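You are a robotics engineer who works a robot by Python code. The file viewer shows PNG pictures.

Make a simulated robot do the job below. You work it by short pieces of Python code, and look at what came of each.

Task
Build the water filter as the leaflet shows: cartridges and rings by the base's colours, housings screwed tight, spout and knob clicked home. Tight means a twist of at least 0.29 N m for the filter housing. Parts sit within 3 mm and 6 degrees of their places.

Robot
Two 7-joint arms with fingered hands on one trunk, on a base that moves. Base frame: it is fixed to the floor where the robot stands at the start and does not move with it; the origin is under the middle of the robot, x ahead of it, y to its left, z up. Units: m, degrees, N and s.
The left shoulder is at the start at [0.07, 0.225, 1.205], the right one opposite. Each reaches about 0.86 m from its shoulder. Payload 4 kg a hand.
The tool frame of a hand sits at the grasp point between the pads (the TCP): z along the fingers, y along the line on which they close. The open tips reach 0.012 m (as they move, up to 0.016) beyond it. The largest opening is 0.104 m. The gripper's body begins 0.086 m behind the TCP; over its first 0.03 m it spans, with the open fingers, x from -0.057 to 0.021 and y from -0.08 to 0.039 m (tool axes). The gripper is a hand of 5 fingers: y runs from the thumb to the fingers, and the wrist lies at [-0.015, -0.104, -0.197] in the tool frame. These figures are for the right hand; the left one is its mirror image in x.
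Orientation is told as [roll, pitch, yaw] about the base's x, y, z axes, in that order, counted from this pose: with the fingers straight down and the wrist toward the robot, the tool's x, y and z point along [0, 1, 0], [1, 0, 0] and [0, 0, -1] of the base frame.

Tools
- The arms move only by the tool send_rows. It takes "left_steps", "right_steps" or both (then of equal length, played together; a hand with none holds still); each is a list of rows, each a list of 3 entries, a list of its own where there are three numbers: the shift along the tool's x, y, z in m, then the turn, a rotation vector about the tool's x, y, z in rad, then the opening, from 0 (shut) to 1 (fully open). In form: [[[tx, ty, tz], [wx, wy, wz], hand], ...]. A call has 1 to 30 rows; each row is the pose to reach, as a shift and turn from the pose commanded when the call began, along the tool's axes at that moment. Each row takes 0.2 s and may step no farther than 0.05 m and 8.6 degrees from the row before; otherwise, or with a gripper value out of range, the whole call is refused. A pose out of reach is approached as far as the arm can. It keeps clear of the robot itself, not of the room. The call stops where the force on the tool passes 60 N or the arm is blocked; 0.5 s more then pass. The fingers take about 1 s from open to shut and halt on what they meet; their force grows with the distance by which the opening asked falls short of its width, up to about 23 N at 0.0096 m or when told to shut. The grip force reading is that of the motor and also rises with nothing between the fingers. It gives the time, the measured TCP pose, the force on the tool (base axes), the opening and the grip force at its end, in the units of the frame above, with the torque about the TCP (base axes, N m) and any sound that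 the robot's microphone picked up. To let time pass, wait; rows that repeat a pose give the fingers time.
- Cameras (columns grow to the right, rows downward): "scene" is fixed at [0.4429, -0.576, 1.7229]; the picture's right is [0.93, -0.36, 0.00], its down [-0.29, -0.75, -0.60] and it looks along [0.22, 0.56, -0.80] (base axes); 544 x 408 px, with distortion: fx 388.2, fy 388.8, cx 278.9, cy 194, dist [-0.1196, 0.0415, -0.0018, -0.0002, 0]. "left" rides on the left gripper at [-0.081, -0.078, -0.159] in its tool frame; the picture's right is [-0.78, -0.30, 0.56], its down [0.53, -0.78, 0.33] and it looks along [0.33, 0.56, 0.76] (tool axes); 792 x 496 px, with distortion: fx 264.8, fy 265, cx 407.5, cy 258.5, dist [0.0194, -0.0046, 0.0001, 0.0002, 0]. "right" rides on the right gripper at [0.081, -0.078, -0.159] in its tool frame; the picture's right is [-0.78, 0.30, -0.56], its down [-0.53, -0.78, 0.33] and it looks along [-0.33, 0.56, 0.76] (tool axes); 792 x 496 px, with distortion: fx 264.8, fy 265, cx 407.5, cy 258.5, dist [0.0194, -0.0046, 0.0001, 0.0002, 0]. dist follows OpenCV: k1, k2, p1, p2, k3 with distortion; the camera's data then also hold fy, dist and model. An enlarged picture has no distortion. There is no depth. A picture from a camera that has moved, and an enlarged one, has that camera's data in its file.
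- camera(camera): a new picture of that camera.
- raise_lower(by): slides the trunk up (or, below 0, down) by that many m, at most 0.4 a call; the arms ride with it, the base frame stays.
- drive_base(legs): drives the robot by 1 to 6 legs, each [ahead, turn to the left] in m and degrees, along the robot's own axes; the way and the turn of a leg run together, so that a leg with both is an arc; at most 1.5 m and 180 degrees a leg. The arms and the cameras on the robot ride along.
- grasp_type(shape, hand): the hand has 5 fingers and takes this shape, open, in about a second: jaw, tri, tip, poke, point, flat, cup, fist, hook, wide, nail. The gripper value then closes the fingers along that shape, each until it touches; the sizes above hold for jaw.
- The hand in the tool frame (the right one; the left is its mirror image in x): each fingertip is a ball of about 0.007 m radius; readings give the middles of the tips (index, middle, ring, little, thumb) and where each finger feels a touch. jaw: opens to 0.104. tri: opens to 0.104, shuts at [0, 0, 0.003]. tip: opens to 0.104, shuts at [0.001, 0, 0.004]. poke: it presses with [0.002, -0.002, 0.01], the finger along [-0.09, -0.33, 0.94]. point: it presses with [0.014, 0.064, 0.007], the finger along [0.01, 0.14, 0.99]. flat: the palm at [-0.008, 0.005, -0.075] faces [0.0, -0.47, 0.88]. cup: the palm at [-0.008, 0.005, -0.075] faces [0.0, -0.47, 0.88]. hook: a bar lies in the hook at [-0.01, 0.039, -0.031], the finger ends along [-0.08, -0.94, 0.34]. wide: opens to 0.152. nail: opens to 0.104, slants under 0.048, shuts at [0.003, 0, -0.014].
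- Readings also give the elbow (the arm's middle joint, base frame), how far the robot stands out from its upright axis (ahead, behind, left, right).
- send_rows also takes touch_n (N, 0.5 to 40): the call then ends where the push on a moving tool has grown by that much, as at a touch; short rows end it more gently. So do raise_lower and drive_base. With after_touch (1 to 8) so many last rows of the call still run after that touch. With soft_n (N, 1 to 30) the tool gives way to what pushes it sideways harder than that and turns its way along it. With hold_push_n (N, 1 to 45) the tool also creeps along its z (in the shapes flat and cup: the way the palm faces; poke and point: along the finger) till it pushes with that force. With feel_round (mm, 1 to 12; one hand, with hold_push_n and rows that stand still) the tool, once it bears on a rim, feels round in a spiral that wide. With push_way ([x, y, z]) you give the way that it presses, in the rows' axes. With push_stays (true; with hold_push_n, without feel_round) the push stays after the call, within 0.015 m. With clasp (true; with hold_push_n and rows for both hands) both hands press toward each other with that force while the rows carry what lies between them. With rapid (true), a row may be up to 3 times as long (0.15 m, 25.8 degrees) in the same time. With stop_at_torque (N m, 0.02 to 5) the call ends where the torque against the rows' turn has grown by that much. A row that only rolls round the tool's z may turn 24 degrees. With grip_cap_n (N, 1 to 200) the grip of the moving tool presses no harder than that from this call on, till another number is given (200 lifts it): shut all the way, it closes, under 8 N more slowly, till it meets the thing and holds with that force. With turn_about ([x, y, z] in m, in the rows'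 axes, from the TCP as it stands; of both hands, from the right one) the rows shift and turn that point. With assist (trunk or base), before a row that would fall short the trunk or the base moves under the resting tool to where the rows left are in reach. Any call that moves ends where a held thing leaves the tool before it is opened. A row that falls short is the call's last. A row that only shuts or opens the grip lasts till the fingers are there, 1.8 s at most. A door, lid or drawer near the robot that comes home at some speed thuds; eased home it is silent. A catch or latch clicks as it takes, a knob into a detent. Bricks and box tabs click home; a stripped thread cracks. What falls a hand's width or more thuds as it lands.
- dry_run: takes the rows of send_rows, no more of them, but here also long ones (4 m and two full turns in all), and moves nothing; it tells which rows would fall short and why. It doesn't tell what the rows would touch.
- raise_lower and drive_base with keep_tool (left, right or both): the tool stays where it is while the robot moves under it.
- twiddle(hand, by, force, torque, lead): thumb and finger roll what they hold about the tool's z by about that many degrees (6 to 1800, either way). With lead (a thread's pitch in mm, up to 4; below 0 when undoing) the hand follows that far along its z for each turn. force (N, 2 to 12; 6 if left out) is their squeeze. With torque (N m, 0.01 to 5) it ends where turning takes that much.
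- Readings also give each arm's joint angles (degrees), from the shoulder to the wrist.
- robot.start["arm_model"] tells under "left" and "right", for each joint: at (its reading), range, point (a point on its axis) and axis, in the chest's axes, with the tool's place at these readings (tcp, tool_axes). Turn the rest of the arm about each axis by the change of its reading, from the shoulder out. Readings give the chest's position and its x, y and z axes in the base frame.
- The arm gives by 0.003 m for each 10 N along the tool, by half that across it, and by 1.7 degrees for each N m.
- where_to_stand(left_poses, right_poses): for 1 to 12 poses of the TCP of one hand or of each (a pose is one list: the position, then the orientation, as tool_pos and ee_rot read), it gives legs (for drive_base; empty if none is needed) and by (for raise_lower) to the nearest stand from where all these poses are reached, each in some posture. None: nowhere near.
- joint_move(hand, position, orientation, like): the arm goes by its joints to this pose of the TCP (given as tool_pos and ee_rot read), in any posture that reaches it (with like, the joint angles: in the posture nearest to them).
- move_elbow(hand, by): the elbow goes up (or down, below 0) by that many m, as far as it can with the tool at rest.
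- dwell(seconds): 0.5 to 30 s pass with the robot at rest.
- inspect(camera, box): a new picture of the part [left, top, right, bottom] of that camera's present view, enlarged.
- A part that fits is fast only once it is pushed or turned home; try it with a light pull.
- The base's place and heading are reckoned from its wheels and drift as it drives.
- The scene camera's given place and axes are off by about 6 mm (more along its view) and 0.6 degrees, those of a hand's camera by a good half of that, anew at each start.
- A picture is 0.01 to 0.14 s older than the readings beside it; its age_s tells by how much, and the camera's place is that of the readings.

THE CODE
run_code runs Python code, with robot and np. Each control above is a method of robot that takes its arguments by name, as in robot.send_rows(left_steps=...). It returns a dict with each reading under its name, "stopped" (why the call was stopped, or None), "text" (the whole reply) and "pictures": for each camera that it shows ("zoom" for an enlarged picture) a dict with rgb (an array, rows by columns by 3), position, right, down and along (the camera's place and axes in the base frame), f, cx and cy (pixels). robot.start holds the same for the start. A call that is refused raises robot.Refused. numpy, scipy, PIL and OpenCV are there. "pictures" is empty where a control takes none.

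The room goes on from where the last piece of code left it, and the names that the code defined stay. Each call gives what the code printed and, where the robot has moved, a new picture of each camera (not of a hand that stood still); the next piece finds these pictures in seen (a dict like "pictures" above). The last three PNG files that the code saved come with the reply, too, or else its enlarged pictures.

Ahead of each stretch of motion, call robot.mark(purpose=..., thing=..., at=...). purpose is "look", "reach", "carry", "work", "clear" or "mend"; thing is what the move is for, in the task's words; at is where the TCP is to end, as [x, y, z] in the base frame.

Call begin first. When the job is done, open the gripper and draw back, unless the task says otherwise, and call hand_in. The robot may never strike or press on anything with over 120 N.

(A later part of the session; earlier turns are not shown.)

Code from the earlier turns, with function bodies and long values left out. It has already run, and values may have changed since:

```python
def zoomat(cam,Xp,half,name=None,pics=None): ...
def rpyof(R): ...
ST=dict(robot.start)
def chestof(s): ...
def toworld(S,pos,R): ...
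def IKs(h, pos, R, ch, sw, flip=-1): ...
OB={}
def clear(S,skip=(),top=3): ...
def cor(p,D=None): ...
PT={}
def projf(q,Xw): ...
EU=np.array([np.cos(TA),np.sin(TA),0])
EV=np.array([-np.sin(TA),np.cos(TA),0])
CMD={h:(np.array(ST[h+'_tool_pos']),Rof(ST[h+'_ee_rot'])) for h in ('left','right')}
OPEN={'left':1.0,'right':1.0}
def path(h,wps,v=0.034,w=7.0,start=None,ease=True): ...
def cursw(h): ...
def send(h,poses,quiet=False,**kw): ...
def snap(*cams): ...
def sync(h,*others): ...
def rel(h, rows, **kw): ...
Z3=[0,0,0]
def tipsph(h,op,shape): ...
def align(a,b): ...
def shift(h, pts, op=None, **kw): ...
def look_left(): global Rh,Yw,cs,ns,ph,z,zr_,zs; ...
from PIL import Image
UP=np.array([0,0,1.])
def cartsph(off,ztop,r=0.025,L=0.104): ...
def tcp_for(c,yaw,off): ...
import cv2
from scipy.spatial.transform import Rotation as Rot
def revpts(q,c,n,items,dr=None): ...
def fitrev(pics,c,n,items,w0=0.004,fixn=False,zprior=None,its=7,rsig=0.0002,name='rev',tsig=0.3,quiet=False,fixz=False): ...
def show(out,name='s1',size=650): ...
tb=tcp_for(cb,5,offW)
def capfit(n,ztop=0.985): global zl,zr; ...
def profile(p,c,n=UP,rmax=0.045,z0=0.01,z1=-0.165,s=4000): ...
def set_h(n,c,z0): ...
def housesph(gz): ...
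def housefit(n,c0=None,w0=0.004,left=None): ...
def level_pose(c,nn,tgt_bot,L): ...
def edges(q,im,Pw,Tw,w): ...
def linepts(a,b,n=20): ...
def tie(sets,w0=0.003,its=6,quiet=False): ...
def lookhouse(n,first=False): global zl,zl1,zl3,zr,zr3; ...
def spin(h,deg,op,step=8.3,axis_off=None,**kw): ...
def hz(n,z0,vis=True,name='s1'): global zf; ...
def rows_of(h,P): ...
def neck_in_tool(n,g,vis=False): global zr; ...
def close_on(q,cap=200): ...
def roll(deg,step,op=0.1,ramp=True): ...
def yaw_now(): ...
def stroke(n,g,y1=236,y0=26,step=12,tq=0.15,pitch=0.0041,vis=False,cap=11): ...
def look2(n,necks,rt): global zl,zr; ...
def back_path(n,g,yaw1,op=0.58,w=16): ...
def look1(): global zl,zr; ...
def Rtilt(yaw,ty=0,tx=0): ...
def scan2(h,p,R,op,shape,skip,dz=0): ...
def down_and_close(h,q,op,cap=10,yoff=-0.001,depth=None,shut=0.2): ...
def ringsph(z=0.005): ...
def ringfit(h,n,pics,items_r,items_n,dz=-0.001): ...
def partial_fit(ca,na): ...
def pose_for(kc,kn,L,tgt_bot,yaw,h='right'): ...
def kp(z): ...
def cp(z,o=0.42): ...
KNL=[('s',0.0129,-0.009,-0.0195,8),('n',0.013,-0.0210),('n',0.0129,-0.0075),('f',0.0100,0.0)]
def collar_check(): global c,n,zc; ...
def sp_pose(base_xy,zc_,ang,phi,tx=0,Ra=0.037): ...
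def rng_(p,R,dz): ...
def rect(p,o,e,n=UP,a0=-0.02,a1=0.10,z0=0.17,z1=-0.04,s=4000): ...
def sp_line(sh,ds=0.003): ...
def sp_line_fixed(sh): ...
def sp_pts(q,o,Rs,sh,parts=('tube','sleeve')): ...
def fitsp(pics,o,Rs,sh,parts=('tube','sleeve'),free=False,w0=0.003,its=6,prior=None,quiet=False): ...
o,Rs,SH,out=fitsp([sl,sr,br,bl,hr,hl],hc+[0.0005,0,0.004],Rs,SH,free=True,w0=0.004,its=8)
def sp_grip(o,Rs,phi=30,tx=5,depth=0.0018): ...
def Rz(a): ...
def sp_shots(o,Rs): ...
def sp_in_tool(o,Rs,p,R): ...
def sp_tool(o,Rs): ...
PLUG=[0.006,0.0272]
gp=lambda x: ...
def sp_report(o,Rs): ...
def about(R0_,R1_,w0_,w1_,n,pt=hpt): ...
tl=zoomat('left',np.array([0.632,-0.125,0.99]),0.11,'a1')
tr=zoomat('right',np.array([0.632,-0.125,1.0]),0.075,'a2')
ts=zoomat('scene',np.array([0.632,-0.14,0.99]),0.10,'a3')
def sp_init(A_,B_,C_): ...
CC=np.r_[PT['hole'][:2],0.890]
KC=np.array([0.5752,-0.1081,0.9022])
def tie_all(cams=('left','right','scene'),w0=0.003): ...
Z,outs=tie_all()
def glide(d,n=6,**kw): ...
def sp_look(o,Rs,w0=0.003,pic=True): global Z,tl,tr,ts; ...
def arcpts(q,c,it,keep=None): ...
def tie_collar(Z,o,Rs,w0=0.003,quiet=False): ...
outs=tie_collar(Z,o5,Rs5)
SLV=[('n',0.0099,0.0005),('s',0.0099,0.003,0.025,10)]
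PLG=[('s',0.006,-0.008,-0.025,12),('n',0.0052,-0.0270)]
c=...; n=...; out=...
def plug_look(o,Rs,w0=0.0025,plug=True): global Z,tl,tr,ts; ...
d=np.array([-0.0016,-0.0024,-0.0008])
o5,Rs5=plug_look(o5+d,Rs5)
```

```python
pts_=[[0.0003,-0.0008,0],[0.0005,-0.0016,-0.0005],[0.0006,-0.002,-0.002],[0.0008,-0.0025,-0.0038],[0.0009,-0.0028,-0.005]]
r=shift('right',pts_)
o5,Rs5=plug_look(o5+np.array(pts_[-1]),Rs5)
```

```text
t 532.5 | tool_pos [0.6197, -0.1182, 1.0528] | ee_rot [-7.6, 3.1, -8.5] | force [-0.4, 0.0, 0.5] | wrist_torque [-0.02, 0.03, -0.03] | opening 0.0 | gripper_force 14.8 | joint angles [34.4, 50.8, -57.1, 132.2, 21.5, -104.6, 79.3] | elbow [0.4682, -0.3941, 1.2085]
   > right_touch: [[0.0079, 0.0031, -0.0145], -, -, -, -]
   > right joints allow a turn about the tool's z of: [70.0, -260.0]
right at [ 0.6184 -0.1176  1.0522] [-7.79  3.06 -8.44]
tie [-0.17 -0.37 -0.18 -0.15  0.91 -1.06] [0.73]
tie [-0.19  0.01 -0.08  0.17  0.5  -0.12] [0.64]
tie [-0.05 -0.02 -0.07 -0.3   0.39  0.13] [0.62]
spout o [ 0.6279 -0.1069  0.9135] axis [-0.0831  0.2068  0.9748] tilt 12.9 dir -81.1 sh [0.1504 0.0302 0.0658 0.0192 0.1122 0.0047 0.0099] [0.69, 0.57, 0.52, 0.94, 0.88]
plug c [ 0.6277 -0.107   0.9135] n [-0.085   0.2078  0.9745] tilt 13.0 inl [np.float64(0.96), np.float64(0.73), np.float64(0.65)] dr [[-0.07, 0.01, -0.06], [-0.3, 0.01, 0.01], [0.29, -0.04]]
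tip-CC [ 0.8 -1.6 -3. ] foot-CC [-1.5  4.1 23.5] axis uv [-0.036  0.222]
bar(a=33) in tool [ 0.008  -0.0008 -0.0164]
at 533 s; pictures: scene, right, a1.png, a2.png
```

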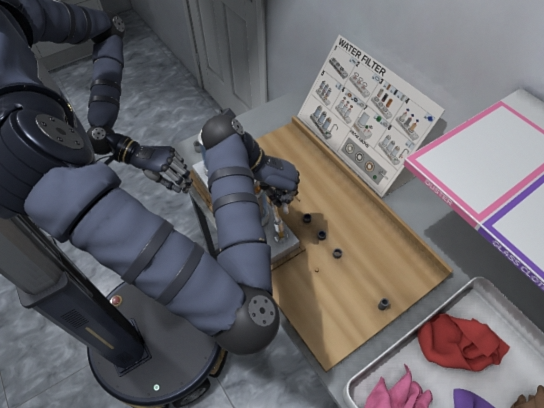

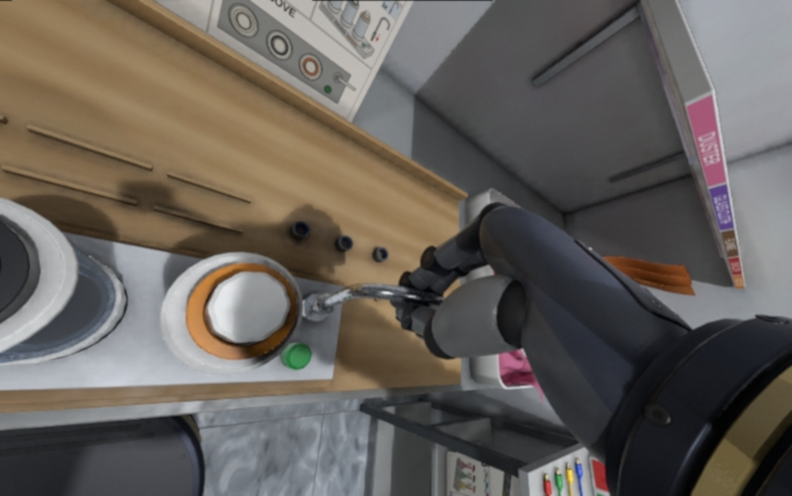

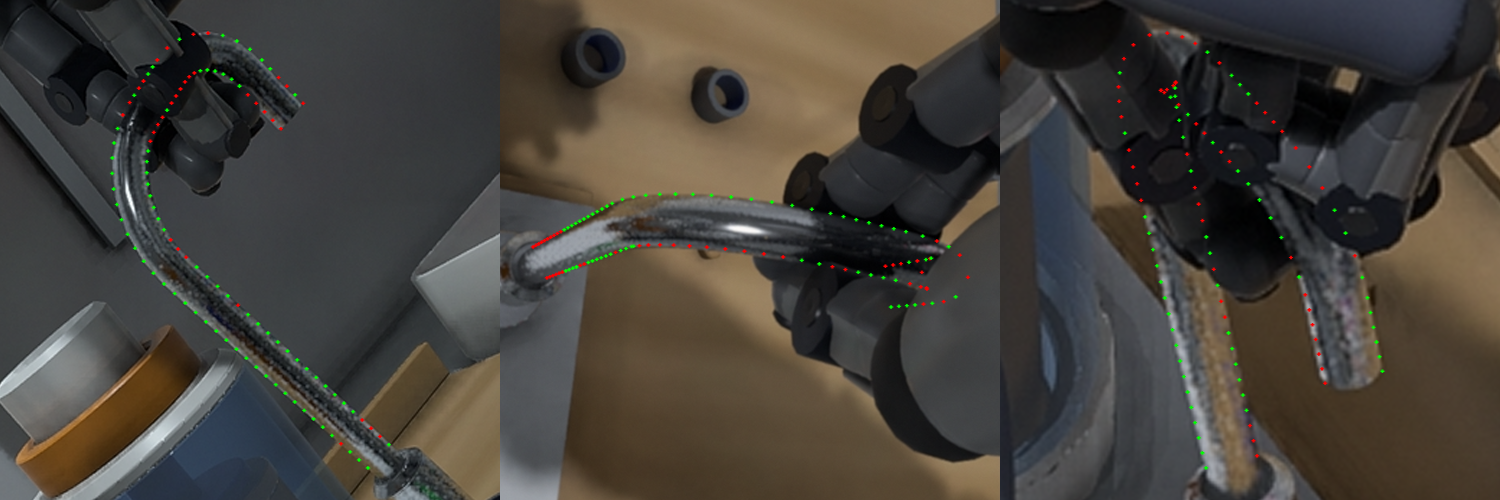

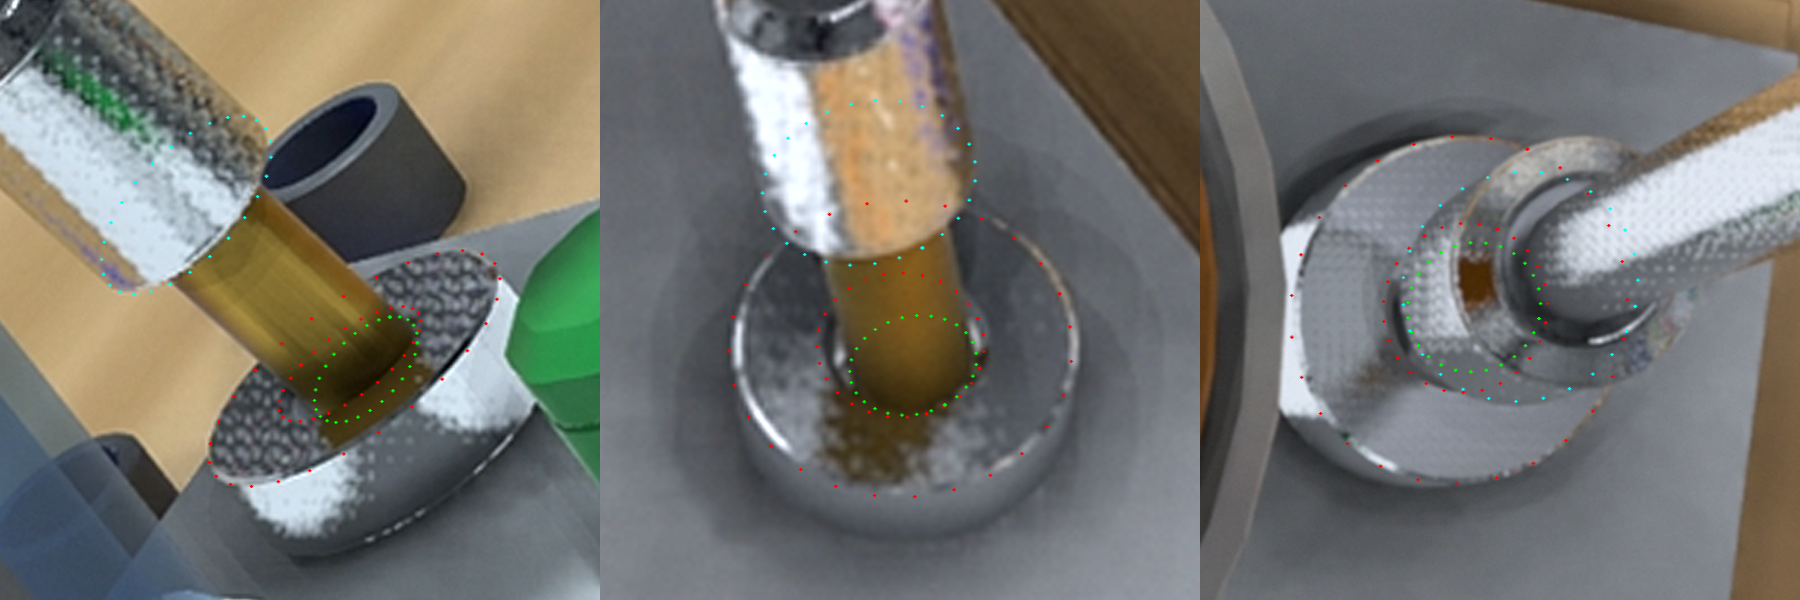

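```python
def hookpos(theta,D,ang):
    Rs=Rz(ang)@Rot.from_euler('y',-theta,degrees=True).as_matrix()
    return CC+Rs[:,2]*(-D/1000/Rs[2,2])+[0,0,0]+Rs@np.array([0.033,0,SH[0]+PLUG[1]])
w0_=o5+Rs5@np.array([0.033,0,SH[0]]); print(w0_,hookpos(13,3,-70),hookpos(13,3,-81))
# keep the present sideways lean at first and take it out as the spout straightens
e_lat=w0_-hookpos(13,3,-81)
keys=[(13,5.5,-81,1.0),(13,8,-81,0.9),(12,9.3,-81,0.8),(10.5,10.6,-80.5,0.65),(9,11.8,-80,0.5),(7.5,13,-79.5,0.35),(6,14,-79,0.2),(5,14.6,-78.5,0.1),(4.5,15,-78,0.0)]
p,R=CMD['right']; hl_=R.T@(w0_-p)
P=[]
for th_,D_,an_,k_ in keys:
    Rk=Rz(an_+81)@R; P.append((hookpos(th_,D_,an_)+e_lat*k_-Rk@hl_,Rk,0.0)); print((P[-1][0]-p).round(4))
r=send('right',P); sync('right'); print(r.get('right_touch'))
Rg_=Rz(-78)@Rot.from_euler('y',-4.5,degrees=True).as_matrix()
o5,Rs5=plug_look(CC+Rg_[:,2]*(PLUG[1]-0.013),Rg_,w0=0.004)
```

```text
[ 0.6199 -0.1075  1.0674] [ 0.6267 -0.1044  1.0675] [ 0.6281 -0.104   1.0675]
[ 0.0001 -0.0006 -0.0025]
[ 0.001  -0.0008 -0.005 ]
[ 0.0023 -0.0037 -0.0062]
[ 0.0044 -0.0078 -0.0074]
[ 0.0065 -0.0119 -0.0086]
[ 0.0087 -0.0158 -0.01  ]
[ 0.011  -0.0197 -0.0113]
[ 0.0126 -0.0222 -0.0121]
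[ 0.014  -0.0233 -0.0127]
t 534.8 | tool_pos [0.6349, -0.1415, 1.04] | ee_rot [-7.7, 3.3, -5.8] | force [0.0, -0.4, -0.5] | wrist_torque [-0.02, 0.0, -0.01] | opening 0.0 | gripper_force 10.6 | joint angles [32.6, 55.9, -56.0, 130.2, 22.6, -96.2, 75.8] | elbow [0.4549, -0.417, 1.2243]
   > right_touch: [[0.0067, 0.0032, -0.0151], -, -, -, -]
   > right joints allow a turn about the tool's z of: [80.0, -250.0]
   cmd [ 0.6324 -0.1409  1.0395] [-7.79  3.06 -5.44]
right at [ 0.6333 -0.1383  1.0413] [-7.8   3.16 -5.71]
[[0.0067, 0.0032, -0.0151], None, None, None, None]
tie [-0.13 -0.34 -0.12 -0.12  0.77 -0.93] [0.73]
tie [-0.58 -0.51 -0.12 -0.71  1.25 -0.47] [0.92]
tie [-0.06 -0.09 -0.03 -0.63  0.41  0.08] [0.51]
spout o [ 0.6288 -0.1099  0.904 ] axis [-0.0207  0.0843  0.9962] tilt 5.0 dir -76.9 sh [0.1504 0.0302 0.0658 0.0192 0.1122 0.0047 0.0099] [0.68, 0.78, 0.5, 1.0, 0.9]
plug c [ 0.6288 -0.1098  0.904 ] n [-0.0241  0.0791  0.9966] tilt 4.7 inl [np.float64(1.0), np.float64(0.88), np.float64(0.73)] dr [[-0.08, 0.02, -0.15], [-0.0, -0.13], [0.38, 0.08]]
tip-CC [  0.2  -0.9 -13.2] foot-CC [-0.4  1.2 14. ] axis uv [-0.006  0.083]
bar(a=33) in tool [ 0.006  -0.0024 -0.0162]
at 535 s; pictures: scene, right, a1.png, a2.png
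```

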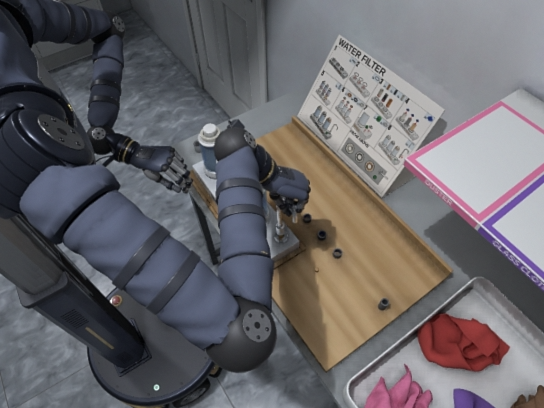

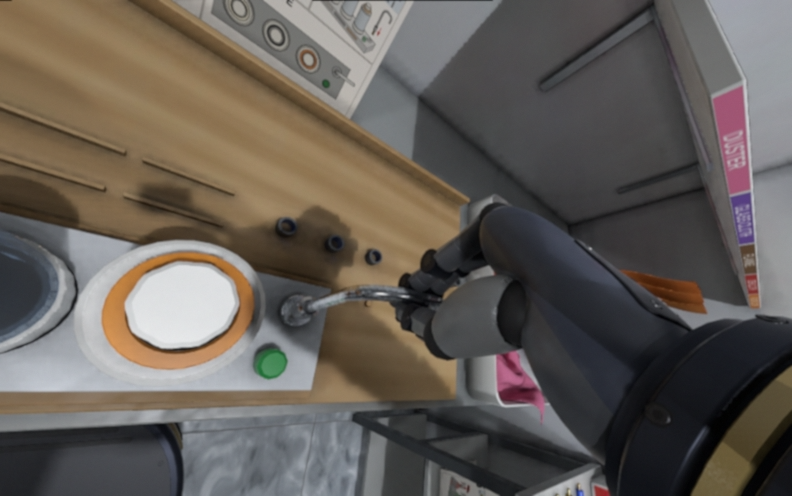

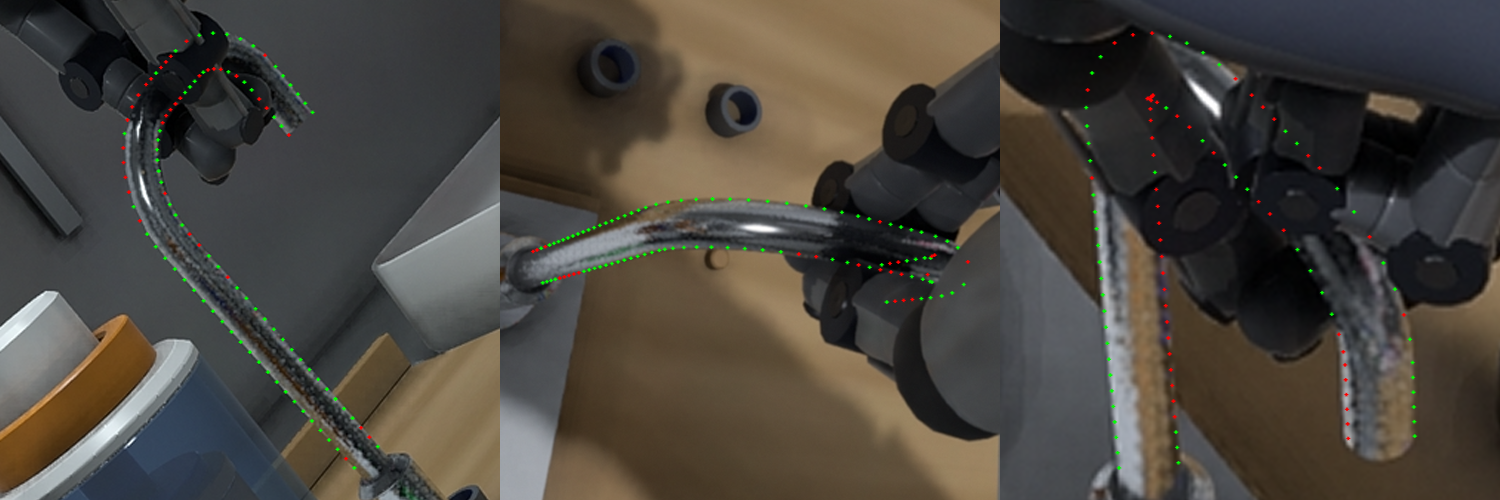

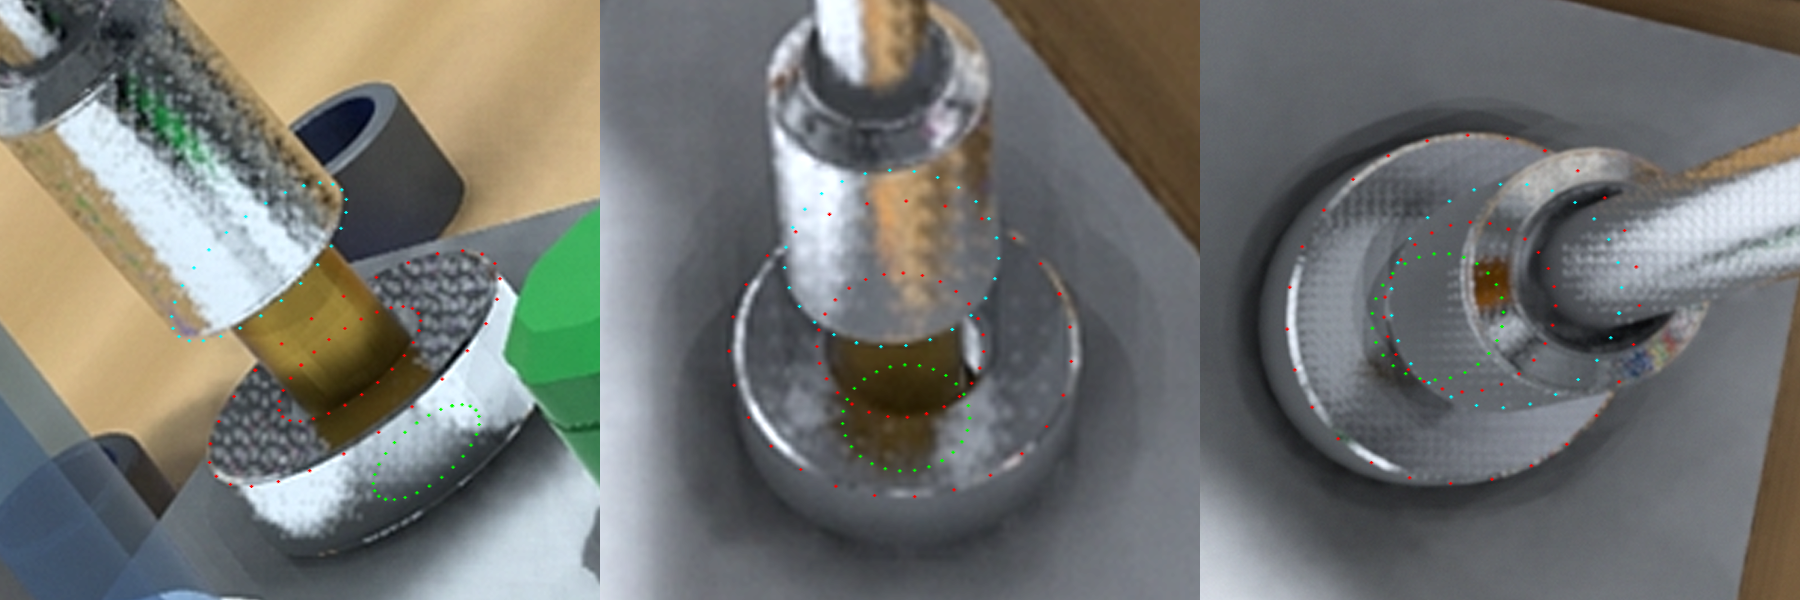

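```python
w0_=o5+Rs5@np.array([0.033,0,SH[0]]); e_lat=w0_-hookpos(4.7,13.2,-77); print(e_lat)
keys=[(3.8,14.2,0.7),(2.5,15.8,0.4),(1.2,17.8,0.1),(0.3,20,0),(0,22,0),(0,23,0)]
p,R=CMD['right']; hl_=R.T@(w0_-p)
P=[(hookpos(th_,D_,-77)+e_lat*k_-R@hl_,R,0.0) for th_,D_,k_ in keys]; print((P[-1][0]-p).round(4))
r=send('right',P); sync('right'); print(r.get('right_touch'))
o5,Rs5=plug_look(CC+[0,0,PLUG[1]-0.022],Rz(-77),w0=0.004)
```

```text
[-0.001   0.      0.0001]
[ 0.004  -0.0132 -0.012 ]
t 536.3 | tool_pos [0.6381, -0.1526, 1.028] | ee_rot [-7.7, 3.2, -5.7] | force [-0.2, 0.8, -0.4] | wrist_torque [0.0, 0.0, 0.02] | opening 0.0 | gripper_force 10.0 | joint angles [30.7, 58.3, -55.8, 128.9, 22.0, -92.1, 75.7] | elbow [0.4468, -0.4261, 1.2292]
   > right_touch: [[0.0072, 0.0039, -0.0157], -, -, -, -]
   > right joints allow a turn about the tool's z of: [30.0, -250.0]
   cmd [ 0.6373 -0.1515  1.0293] [-7.8   3.16 -5.71]
right at [ 0.6378 -0.152   1.0284] [-7.71  3.11 -5.67]
[[0.0072, 0.0039, -0.0157], None, None, None, None]
tie [-0.16 -0.45  0.06 -0.67  0.03 -1.22] [0.63]
tie [-1.11 -0.75 -0.21 -1.06  2.19 -0.7 ] [0.97]
tie [-0.2  -0.01 -0.04 -0.23  1.01  0.57] [0.55]
spout o [ 0.6285 -0.1117  0.8965] axis [0.0161 0.0046 0.9999] tilt 1.0 dir -80.4 sh [0.1504 0.0302 0.0658 0.0192 0.1122 0.0047 0.0099] [0.69, 0.58, 0.53, 1.0, 0.88]
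plug c [ 0.6287 -0.1117  0.8964] n [0.0191 0.0057 0.9998] tilt 1.1 inl [np.float64(1.0), np.float64(0.74), np.float64(0.83)] dr [[-0.1, 0.03], [0.18, 0.0], [-0.05, 0.2]]
tip-CC [ -1.   -0.8 -20.8] foot-CC [-0.5 -0.6  6.4] axis uv [0.02  0.001]
bar(a=33) in tool [ 0.006  -0.0026 -0.0194]
at 536 s; pictures: scene, right, a1.png, a2.png
```

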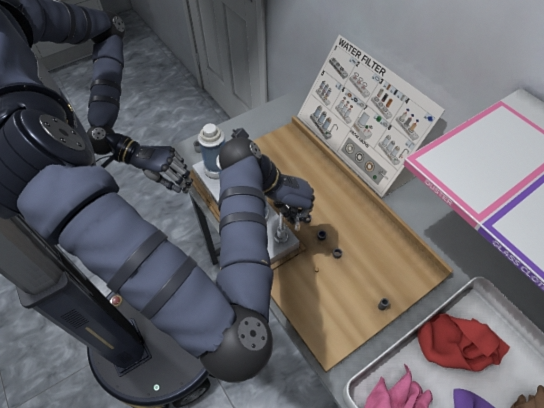

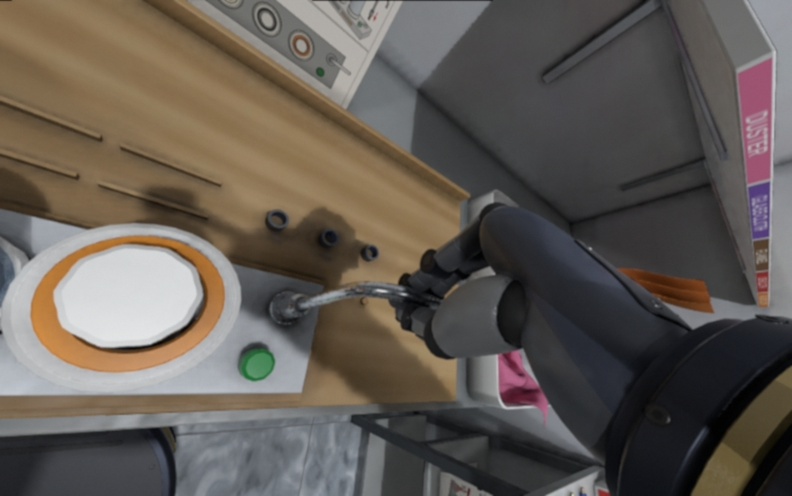

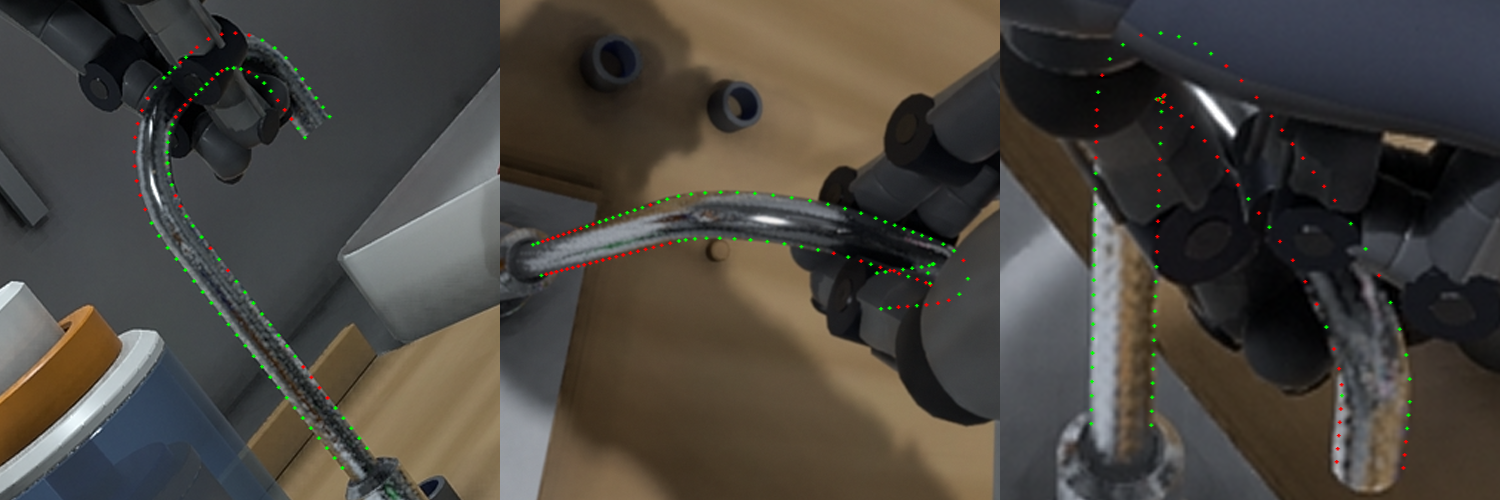

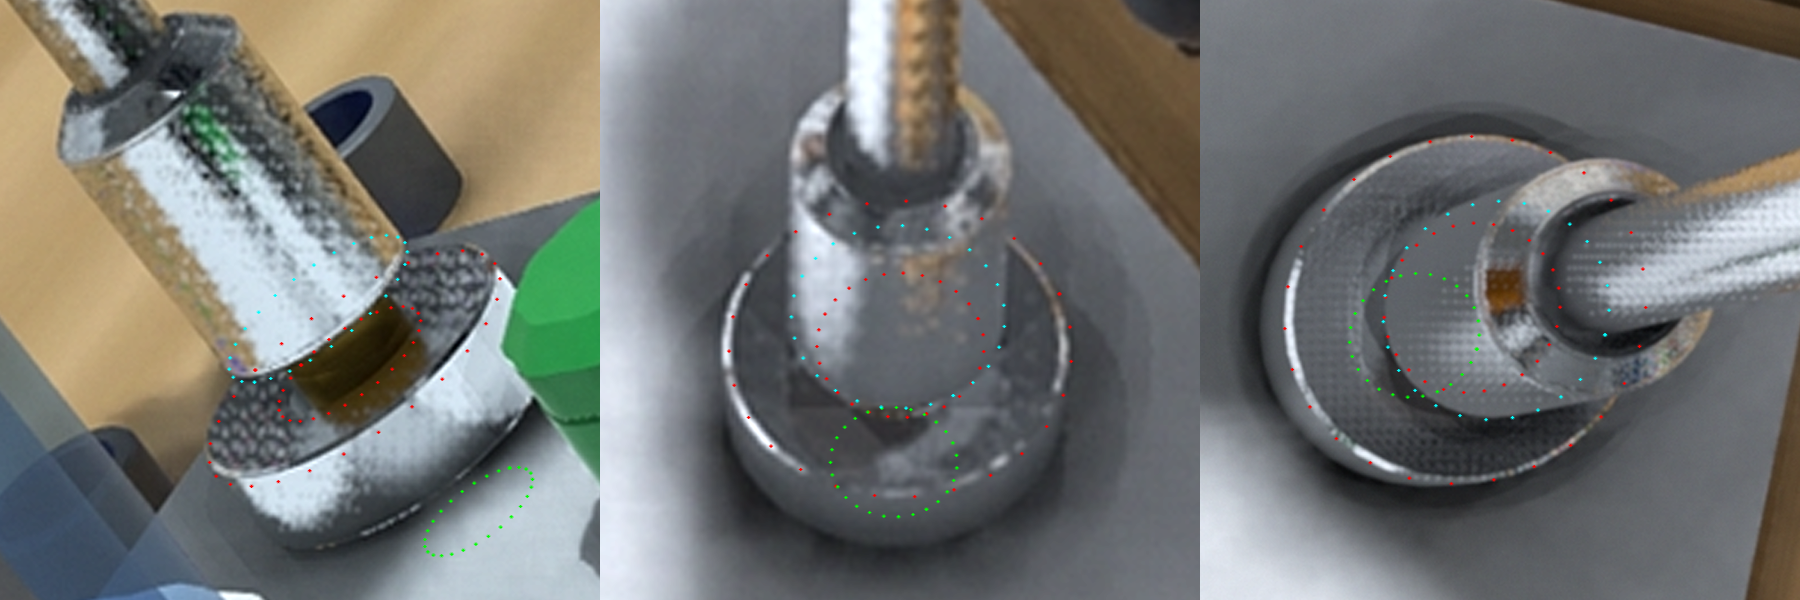

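```python
L,_=sp_line_fixed(SH); OB['spout']=[('s',o5+np.outer(L[:,0],Rs5[:,0])+np.outer(L[:,1],Rs5[:,2]),0.005),('c',o5,0.0105,0.89,0.93)]
p,R=CMD['right']
Rs_t=Rz(-78); pg,Rg=sp_grip(np.r_[PT['hole'][:2],0.896],Rs_t,22,3,depth=0.0045); print(pg,rpyof(Rg))
Pa=[(p,R,0.3)]; OPEN['right']=0.3
Pb=path('right',[(pg,Rg,0.3)],v=0.008,w=4.5); OPEN['right']=0.0
for pk_,Rk,ok_ in Pa+Pb:
    print(clear(toworld(tipsph('right',0.031,'tri'),pk_,Rk),top=2),IKs('right',pk_,Rk,chestof(ST),cursw('right')).round(0))
print(robot.dry_run(right_steps=rows_of('right',Pa+Pb+[(pg-[0,0,0.012],Rg,0.3)]))['text'])
```

```text
[ 0.6333 -0.1278  1.0484] [-22.0273   2.7814  10.8753]
[(0.0067, 'spout', 39), (0.0817, 'H3', 31)] [ 31.  58. -56. 129.  22. -92.  76.]
[(0.0082, 'spout', 39), (0.0806, 'H3', 31)] [ 32.  58. -58. 129.  22. -93.  75.]
[(0.0109, 'spout', 39), (0.0786, 'H3', 31)] [ 35.  57. -60. 129.  21. -95.  72.]
[(0.01, 'spout', 39), (0.0768, 'H3', 31)] [ 38.  56. -63. 130.  21. -96.  69.]
[(0.0088, 'spout', 39), (0.0749, 'H3', 32)] [ 40.  55. -65. 130.  20. -98.  67.]
[(0.0083, 'spout', 39), (0.0732, 'H3', 32)] [ 42.  54. -68. 130.  19. -99.  64.]
[(0.0082, 'spout', 25), (0.0722, 'H3', 32)] [  43.   53.  -69.  131.   19. -100.   62.]
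[(0.0081, 'spout', 25), (0.0718, 'H3', 32)] [  43.   53.  -70.  131.   18. -100.   62.]
every row is in reach
right fingertips at the last pose, as now bent (base frame): [[0.635, -0.122, 1.029], [0.636, -0.14, 1.037], [0.633, -0.128, 1.107], [0.633, -0.138, 1.116], [0.629, -0.13, 1.035]]
at 536 s; pictures: scene
```

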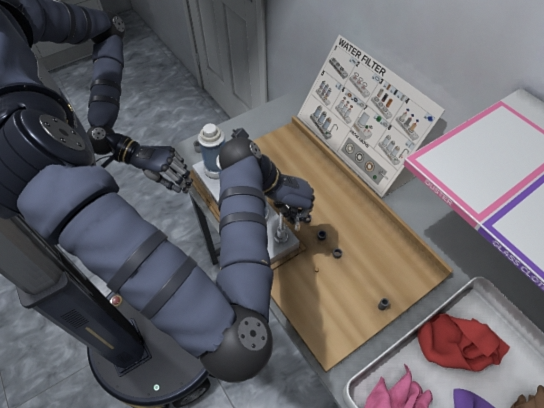

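```python
Pa=[(p,R,0.36)]; OPEN['right']=0.36
Pb=path('right',[(pg,Rg,0.34)],v=0.008,w=4.5); OPEN['right']=0.0
robot.mark(purpose='mend',thing='spout',at=pg.tolist())
r=send('right',Pa); print(r.get('right_touch'))
if not r['stopped']: r=send('right',Pb)
sync('right','left','scene'); p,R=CMD['right']; print(ST['right_fingertips'])
def sp_look2(o,Rs,w0=0.004):
    global Z,tl,tr,ts,tb
    snap('left','right','scene')
    tl=zoomat('left',np.array([0.632,-0.125,0.975]),0.10); tr=zoomat('right',np.array([0.632,-0.125,1.01]),0.06); ts=zoomat('scene',np.array([0.635,-0.14,0.97]),0.10)
    Z={cam:zoomat(cam,np.array([0.624,-0.111,0.905]),0.035) for cam in ('left','scene')}
    tie([(Z['left'],[(KC,KNL)])],w0=0.002)
    o,Rs,_,out=fitsp([tl,tr,ts,Z['left'],Z['scene']],o,Rs,SH,parts=[('tube',),('tube',),('tube',),('sleeve',),('sleeve',)],w0=w0,its=8); show(out[:3],'a1',560)
    Image.fromarray(np.hstack([cv2.resize(profile(Z['left'],np.r_[CC[:2],0.92],rmax=0.022,z0=0.01,z1=-0.048,s=12000),(528,696)),cv2.resize(profile(Z['scene'],np.r_[CC[:2],0.92],rmax=0.022,z0=0.03,z1=-0.07,s=12000),(306,696))])).save('a2.png')
    p,R=CMD['right']; print('foot-CC',((o-CC)*1000).round(1))
    try: print('in tool',sp_in_tool(o,Rs,p,R))
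    except Exception as e: pass
    return o,Rs
o6,Rs6=sp_look2(o5,Rs5)
```

```text
t 538.2 | tool_pos [0.6382, -0.1527, 1.0279] | ee_rot [-7.7, 3.2, -5.7] | force [0.1, 0.4, -0.3] | wrist_torque [-0.02, -0.01, 0.01] | opening 0.0362 | gripper_force 0.2 | joint angles [30.7, 58.2, -55.8, 128.9, 21.9, -92.1, 75.6] | elbow [0.4468, -0.4261, 1.2292]
   > left_mean force: [0.05, -0.12, 0.18]
   > right_mean force: [0.01, 0.22, -0.3]
   > right joints allow a turn about the tool's z of: [30.0, -250.0]
   cmd [ 0.6378 -0.152   1.0284] [-7.71  3.11 -5.67]
None
t 539.9 | tool_pos [0.6346, -0.1299, 1.0484] | ee_rot [-22.1, 2.9, 11.1] | force [0.4, -0.4, -0.3] | wrist_torque [-0.02, 0.01, 0.04] | opening 0.0349 | gripper_force 0.1 | joint angles [39.1, 51.9, -65.0, 130.5, 16.8, -100.5, 58.4] | elbow [0.4798, -0.3972, 1.2238]
   > right joints allow a turn about the tool's z of: [20.0, -250.0]
   cmd [ 0.6333 -0.1278  1.0484] [-22.03   2.78  10.88]
right at [ 0.6328 -0.1288  1.047 ] [-22.11   3.    11.17]
[[0.0086, 0.025, 0.0048], [-0.0092, 0.025, 0.0038], [-0.0259, -0.0068, -0.0558], [-0.0355, -0.0076, -0.0623], [0.0002, -0.026, 0.0028]]
tie [-0.34 -0.06 -0.82  1.    2.11 -0.52] [0.8]
spout o [ 0.6285 -0.1109  0.8914] axis [-0.0031  0.0018  1.    ] tilt 0.2 dir -75.3 sh [0.1504 0.0302 0.0658 0.0192 0.1122 0.0047 0.0099] [0.76, 0.72, 0.6, 0.92, 0.74]
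foot-CC [-0.7  0.2  1.4]
in tool [array([0.0087, 0.0002, 0.0074]), array([0.0001, 0.0005, 0.0069]), array([-0.0086,  0.0009,  0.0089])]
at 540 s; pictures: scene, right, a1.png, a2.png
```

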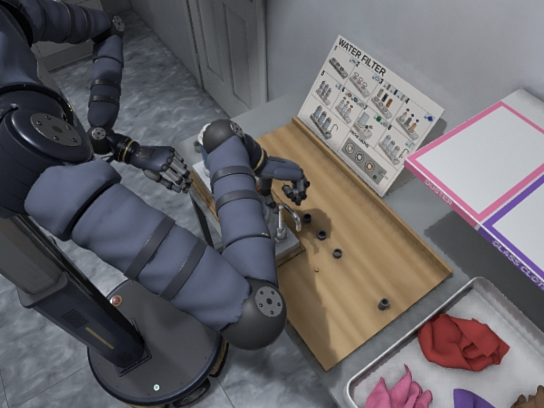

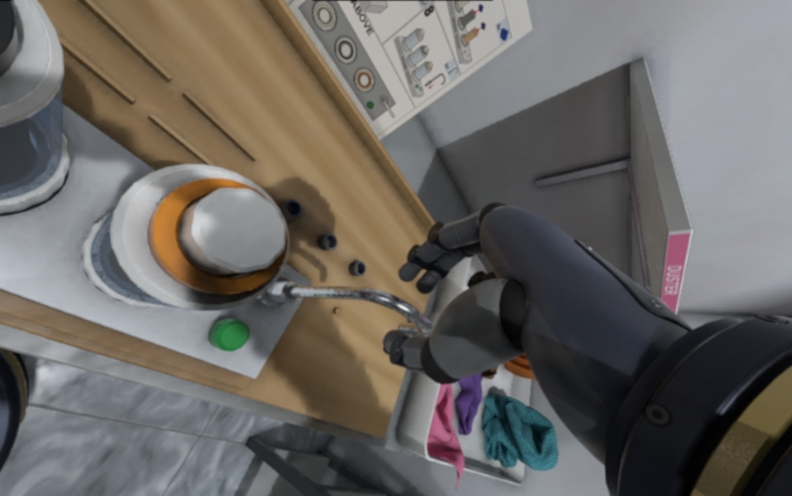

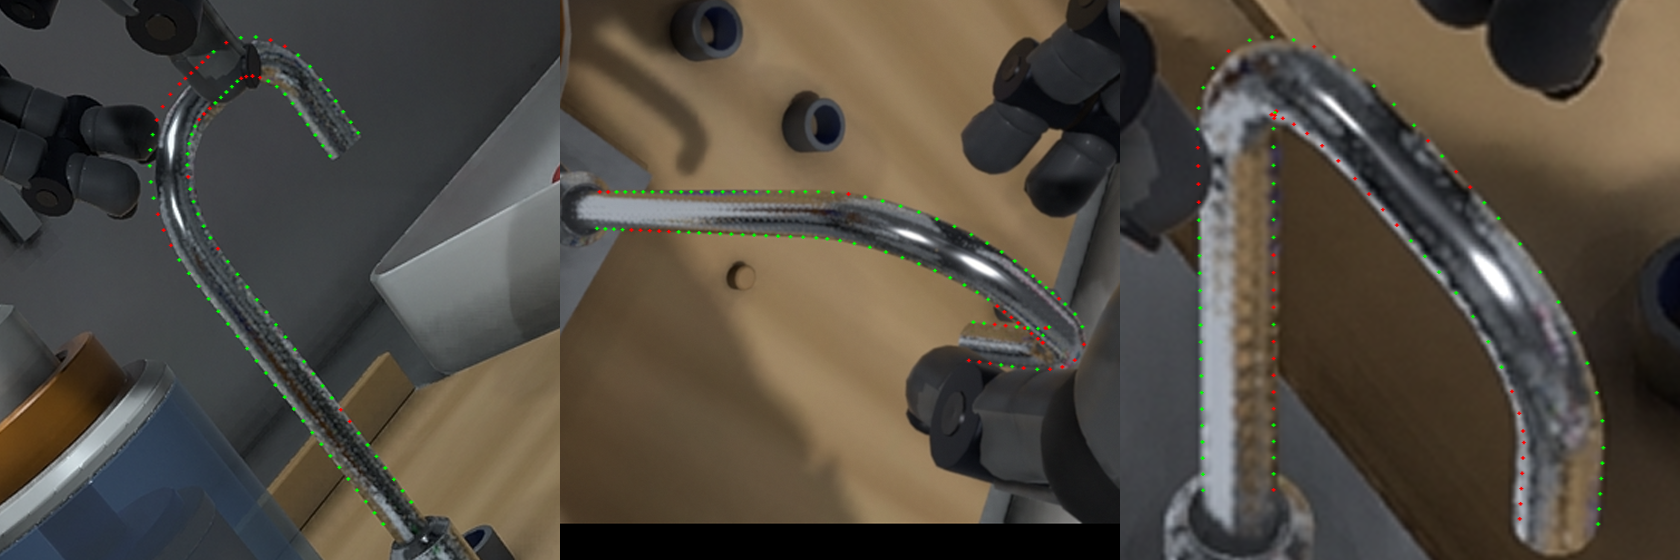

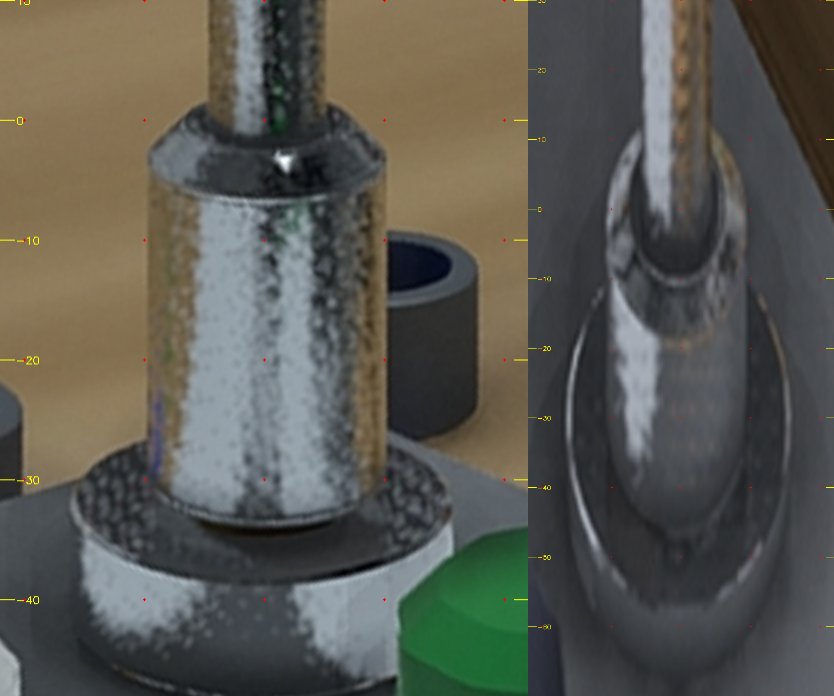

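```python
d=[0.001,0.002,0.0028]
r=rel('right',[[d,Z3,0.2],[d,Z3,0.0]],grip_cap_n=14)
if ST['right_gripper_force']<8: r=rel('right',[[Z3,Z3,0.0]])
print(ST['right_fingertips'])
o6,Rs6=sp_look2(o6,Rs6,0.003)
```

```text
t 541.7 | tool_pos [0.6373, -0.1299, 1.0447] | ee_rot [-22.1, 2.9, 11.2] | force [-0.1, 0.1, 2.0] | wrist_torque [0.02, -0.01, 0.04] | opening 0.003 | gripper_force 13.8 | joint angles [38.9, 51.7, -65.1, 129.8, 16.5, -100.0, 58.4] | elbow [0.4763, -0.3955, 1.2227]
   > right_touch: [[0.0081, 0.0037, 0.0059], [-0.0095, 0.0038, 0.0058], -, -, [0.0005, -0.0045, 0.0051]]
   > right joints allow a turn about the tool's z of: [20.0, -250.0]
right at [ 0.636  -0.1298  1.0449] [-22.17   2.96  11.14]
[[0.009, 0.0084, 0.0039], [-0.0098, 0.0087, 0.0037], [-0.0255, -0.0073, -0.0595], [-0.0362, -0.0078, -0.0662], [0.0002, -0.0102, 0.0022]]
tie [-0.35 -0.04 -0.82  1.01  2.13 -0.48] [0.81]
spout o [ 0.6285 -0.111   0.8913] axis [0.0029 0.0006 1.    ] tilt 0.2 dir -75.3 sh [0.1504 0.0302 0.0658 0.0192 0.1122 0.0047 0.0099] [0.71, 0.65, 0.62, 0.76, 0.72]
foot-CC [-0.6  0.1  1.3]
in tool [array([ 0.0089, -0.002 ,  0.0052]), array([-0.0001, -0.0017,  0.0049]), array([-0.0086, -0.0012,  0.007 ])]
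at 542 s; pictures: scene, right, a1.png, a2.png
```

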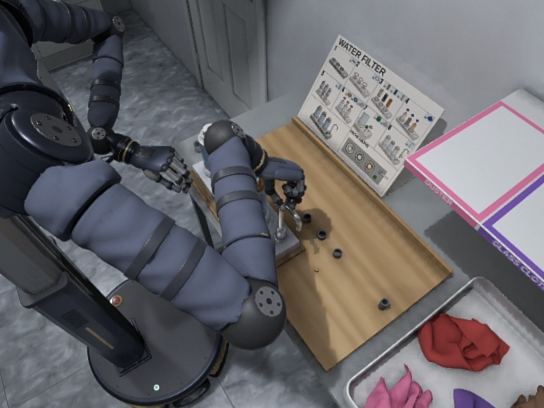

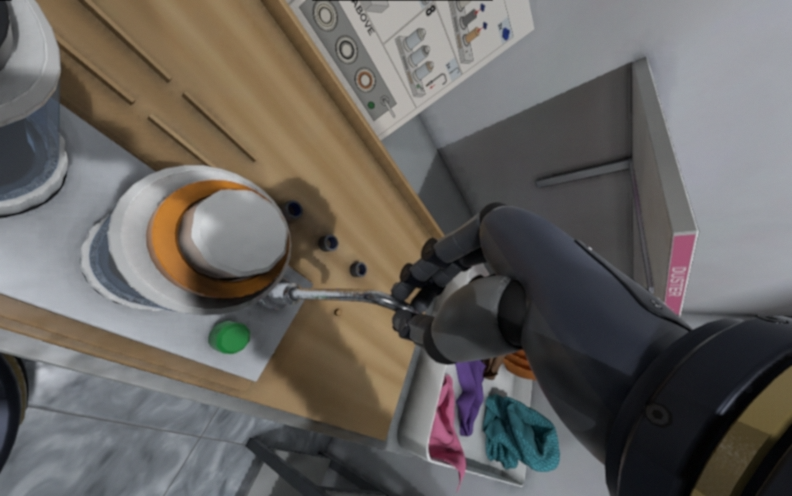

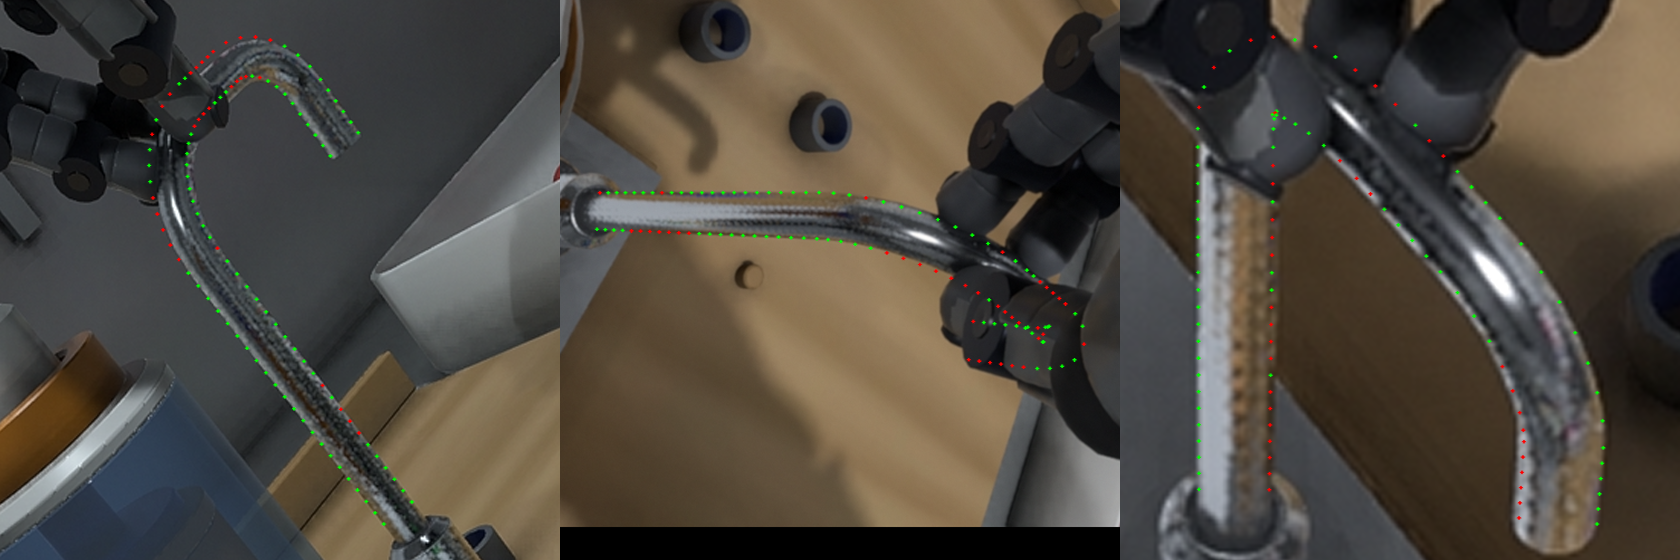

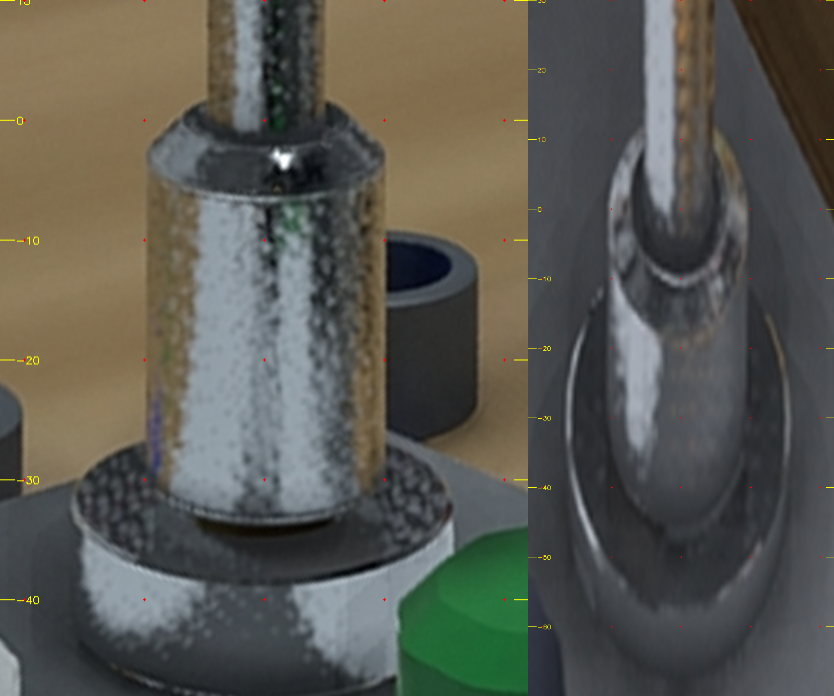

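```python
robot.mark(purpose='work',thing='spout',at=(CMD['right'][0]-[0,0,0.003]).tolist())
r=shift('right',[[0,0,-z] for z in (0.0015,0.003,0.0045,0.006,0.007)],touch_n=9,grip_cap_n=20)
print([l for l in r['text'].split('\n') if 'heard' in l],ST['right_fingertips'])
o6,Rs6=sp_look2(o6,Rs6,0.003)
```

```text
STOPPED: stopped in row 5 (right hand): the force on the tool changed by as much as was asked; the commanded pose now lies on the row's line, as far along as the tool got
t 543.4 | tool_pos [0.6362, -0.1284, 1.0433] | ee_rot [-22.0, 2.7, 11.2] | force [-0.7, 1.6, 2.0] | wrist_torque [-0.01, -0.01, -0.02] | opening 0.0022 | gripper_force 20.1 | joint angles [38.6, 51.6, -65.1, 129.9, 16.0, -100.0, 58.5] | elbow [0.4782, -0.3956, 1.2247]
   > right_touch: [[0.0084, 0.0033, 0.0067], [-0.0095, 0.0041, 0.0057], -, -, [-0.0004, -0.0051, 0.0047]]
   > right joints allow a turn about the tool's z of: [20.0, -250.0]
   > heard: snap
   > stopped in row 5 (right hand): the force on the tool changed by as much as was asked; the commanded pose now lies on the row's line, as far along as the tool got
right at [ 0.6345 -0.1287  1.0441] [-22.07   2.64  11.1 ]
['heard: snap'] [[0.009, 0.0084, 0.0039], [-0.0085, 0.0073, 0.0034], [-0.0247, -0.0051, -0.0647], [-0.036, -0.0061, -0.0697], [0.0002, -0.0102, 0.0022]]
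tie [-0.22  0.23 -1.01  1.49  2.37  0.2 ] [0.76]
spout o [ 0.6284 -0.1104  0.8915] axis [-0.0055  0.0013  1.    ] tilt 0.3 dir -75.0 sh [0.1504 0.0302 0.0658 0.0192 0.1122 0.0047 0.0099] [0.7, 0.75, 0.6, 0.68, 1.0]
foot-CC [-0.8  0.6  1.5]
in tool [array([ 0.0086, -0.002 ,  0.0046]), array([ 0.    , -0.0016,  0.004 ]), array([-0.0087, -0.0011,  0.0059])]
at 543 s; pictures: scene, a1.png, a2.png
```

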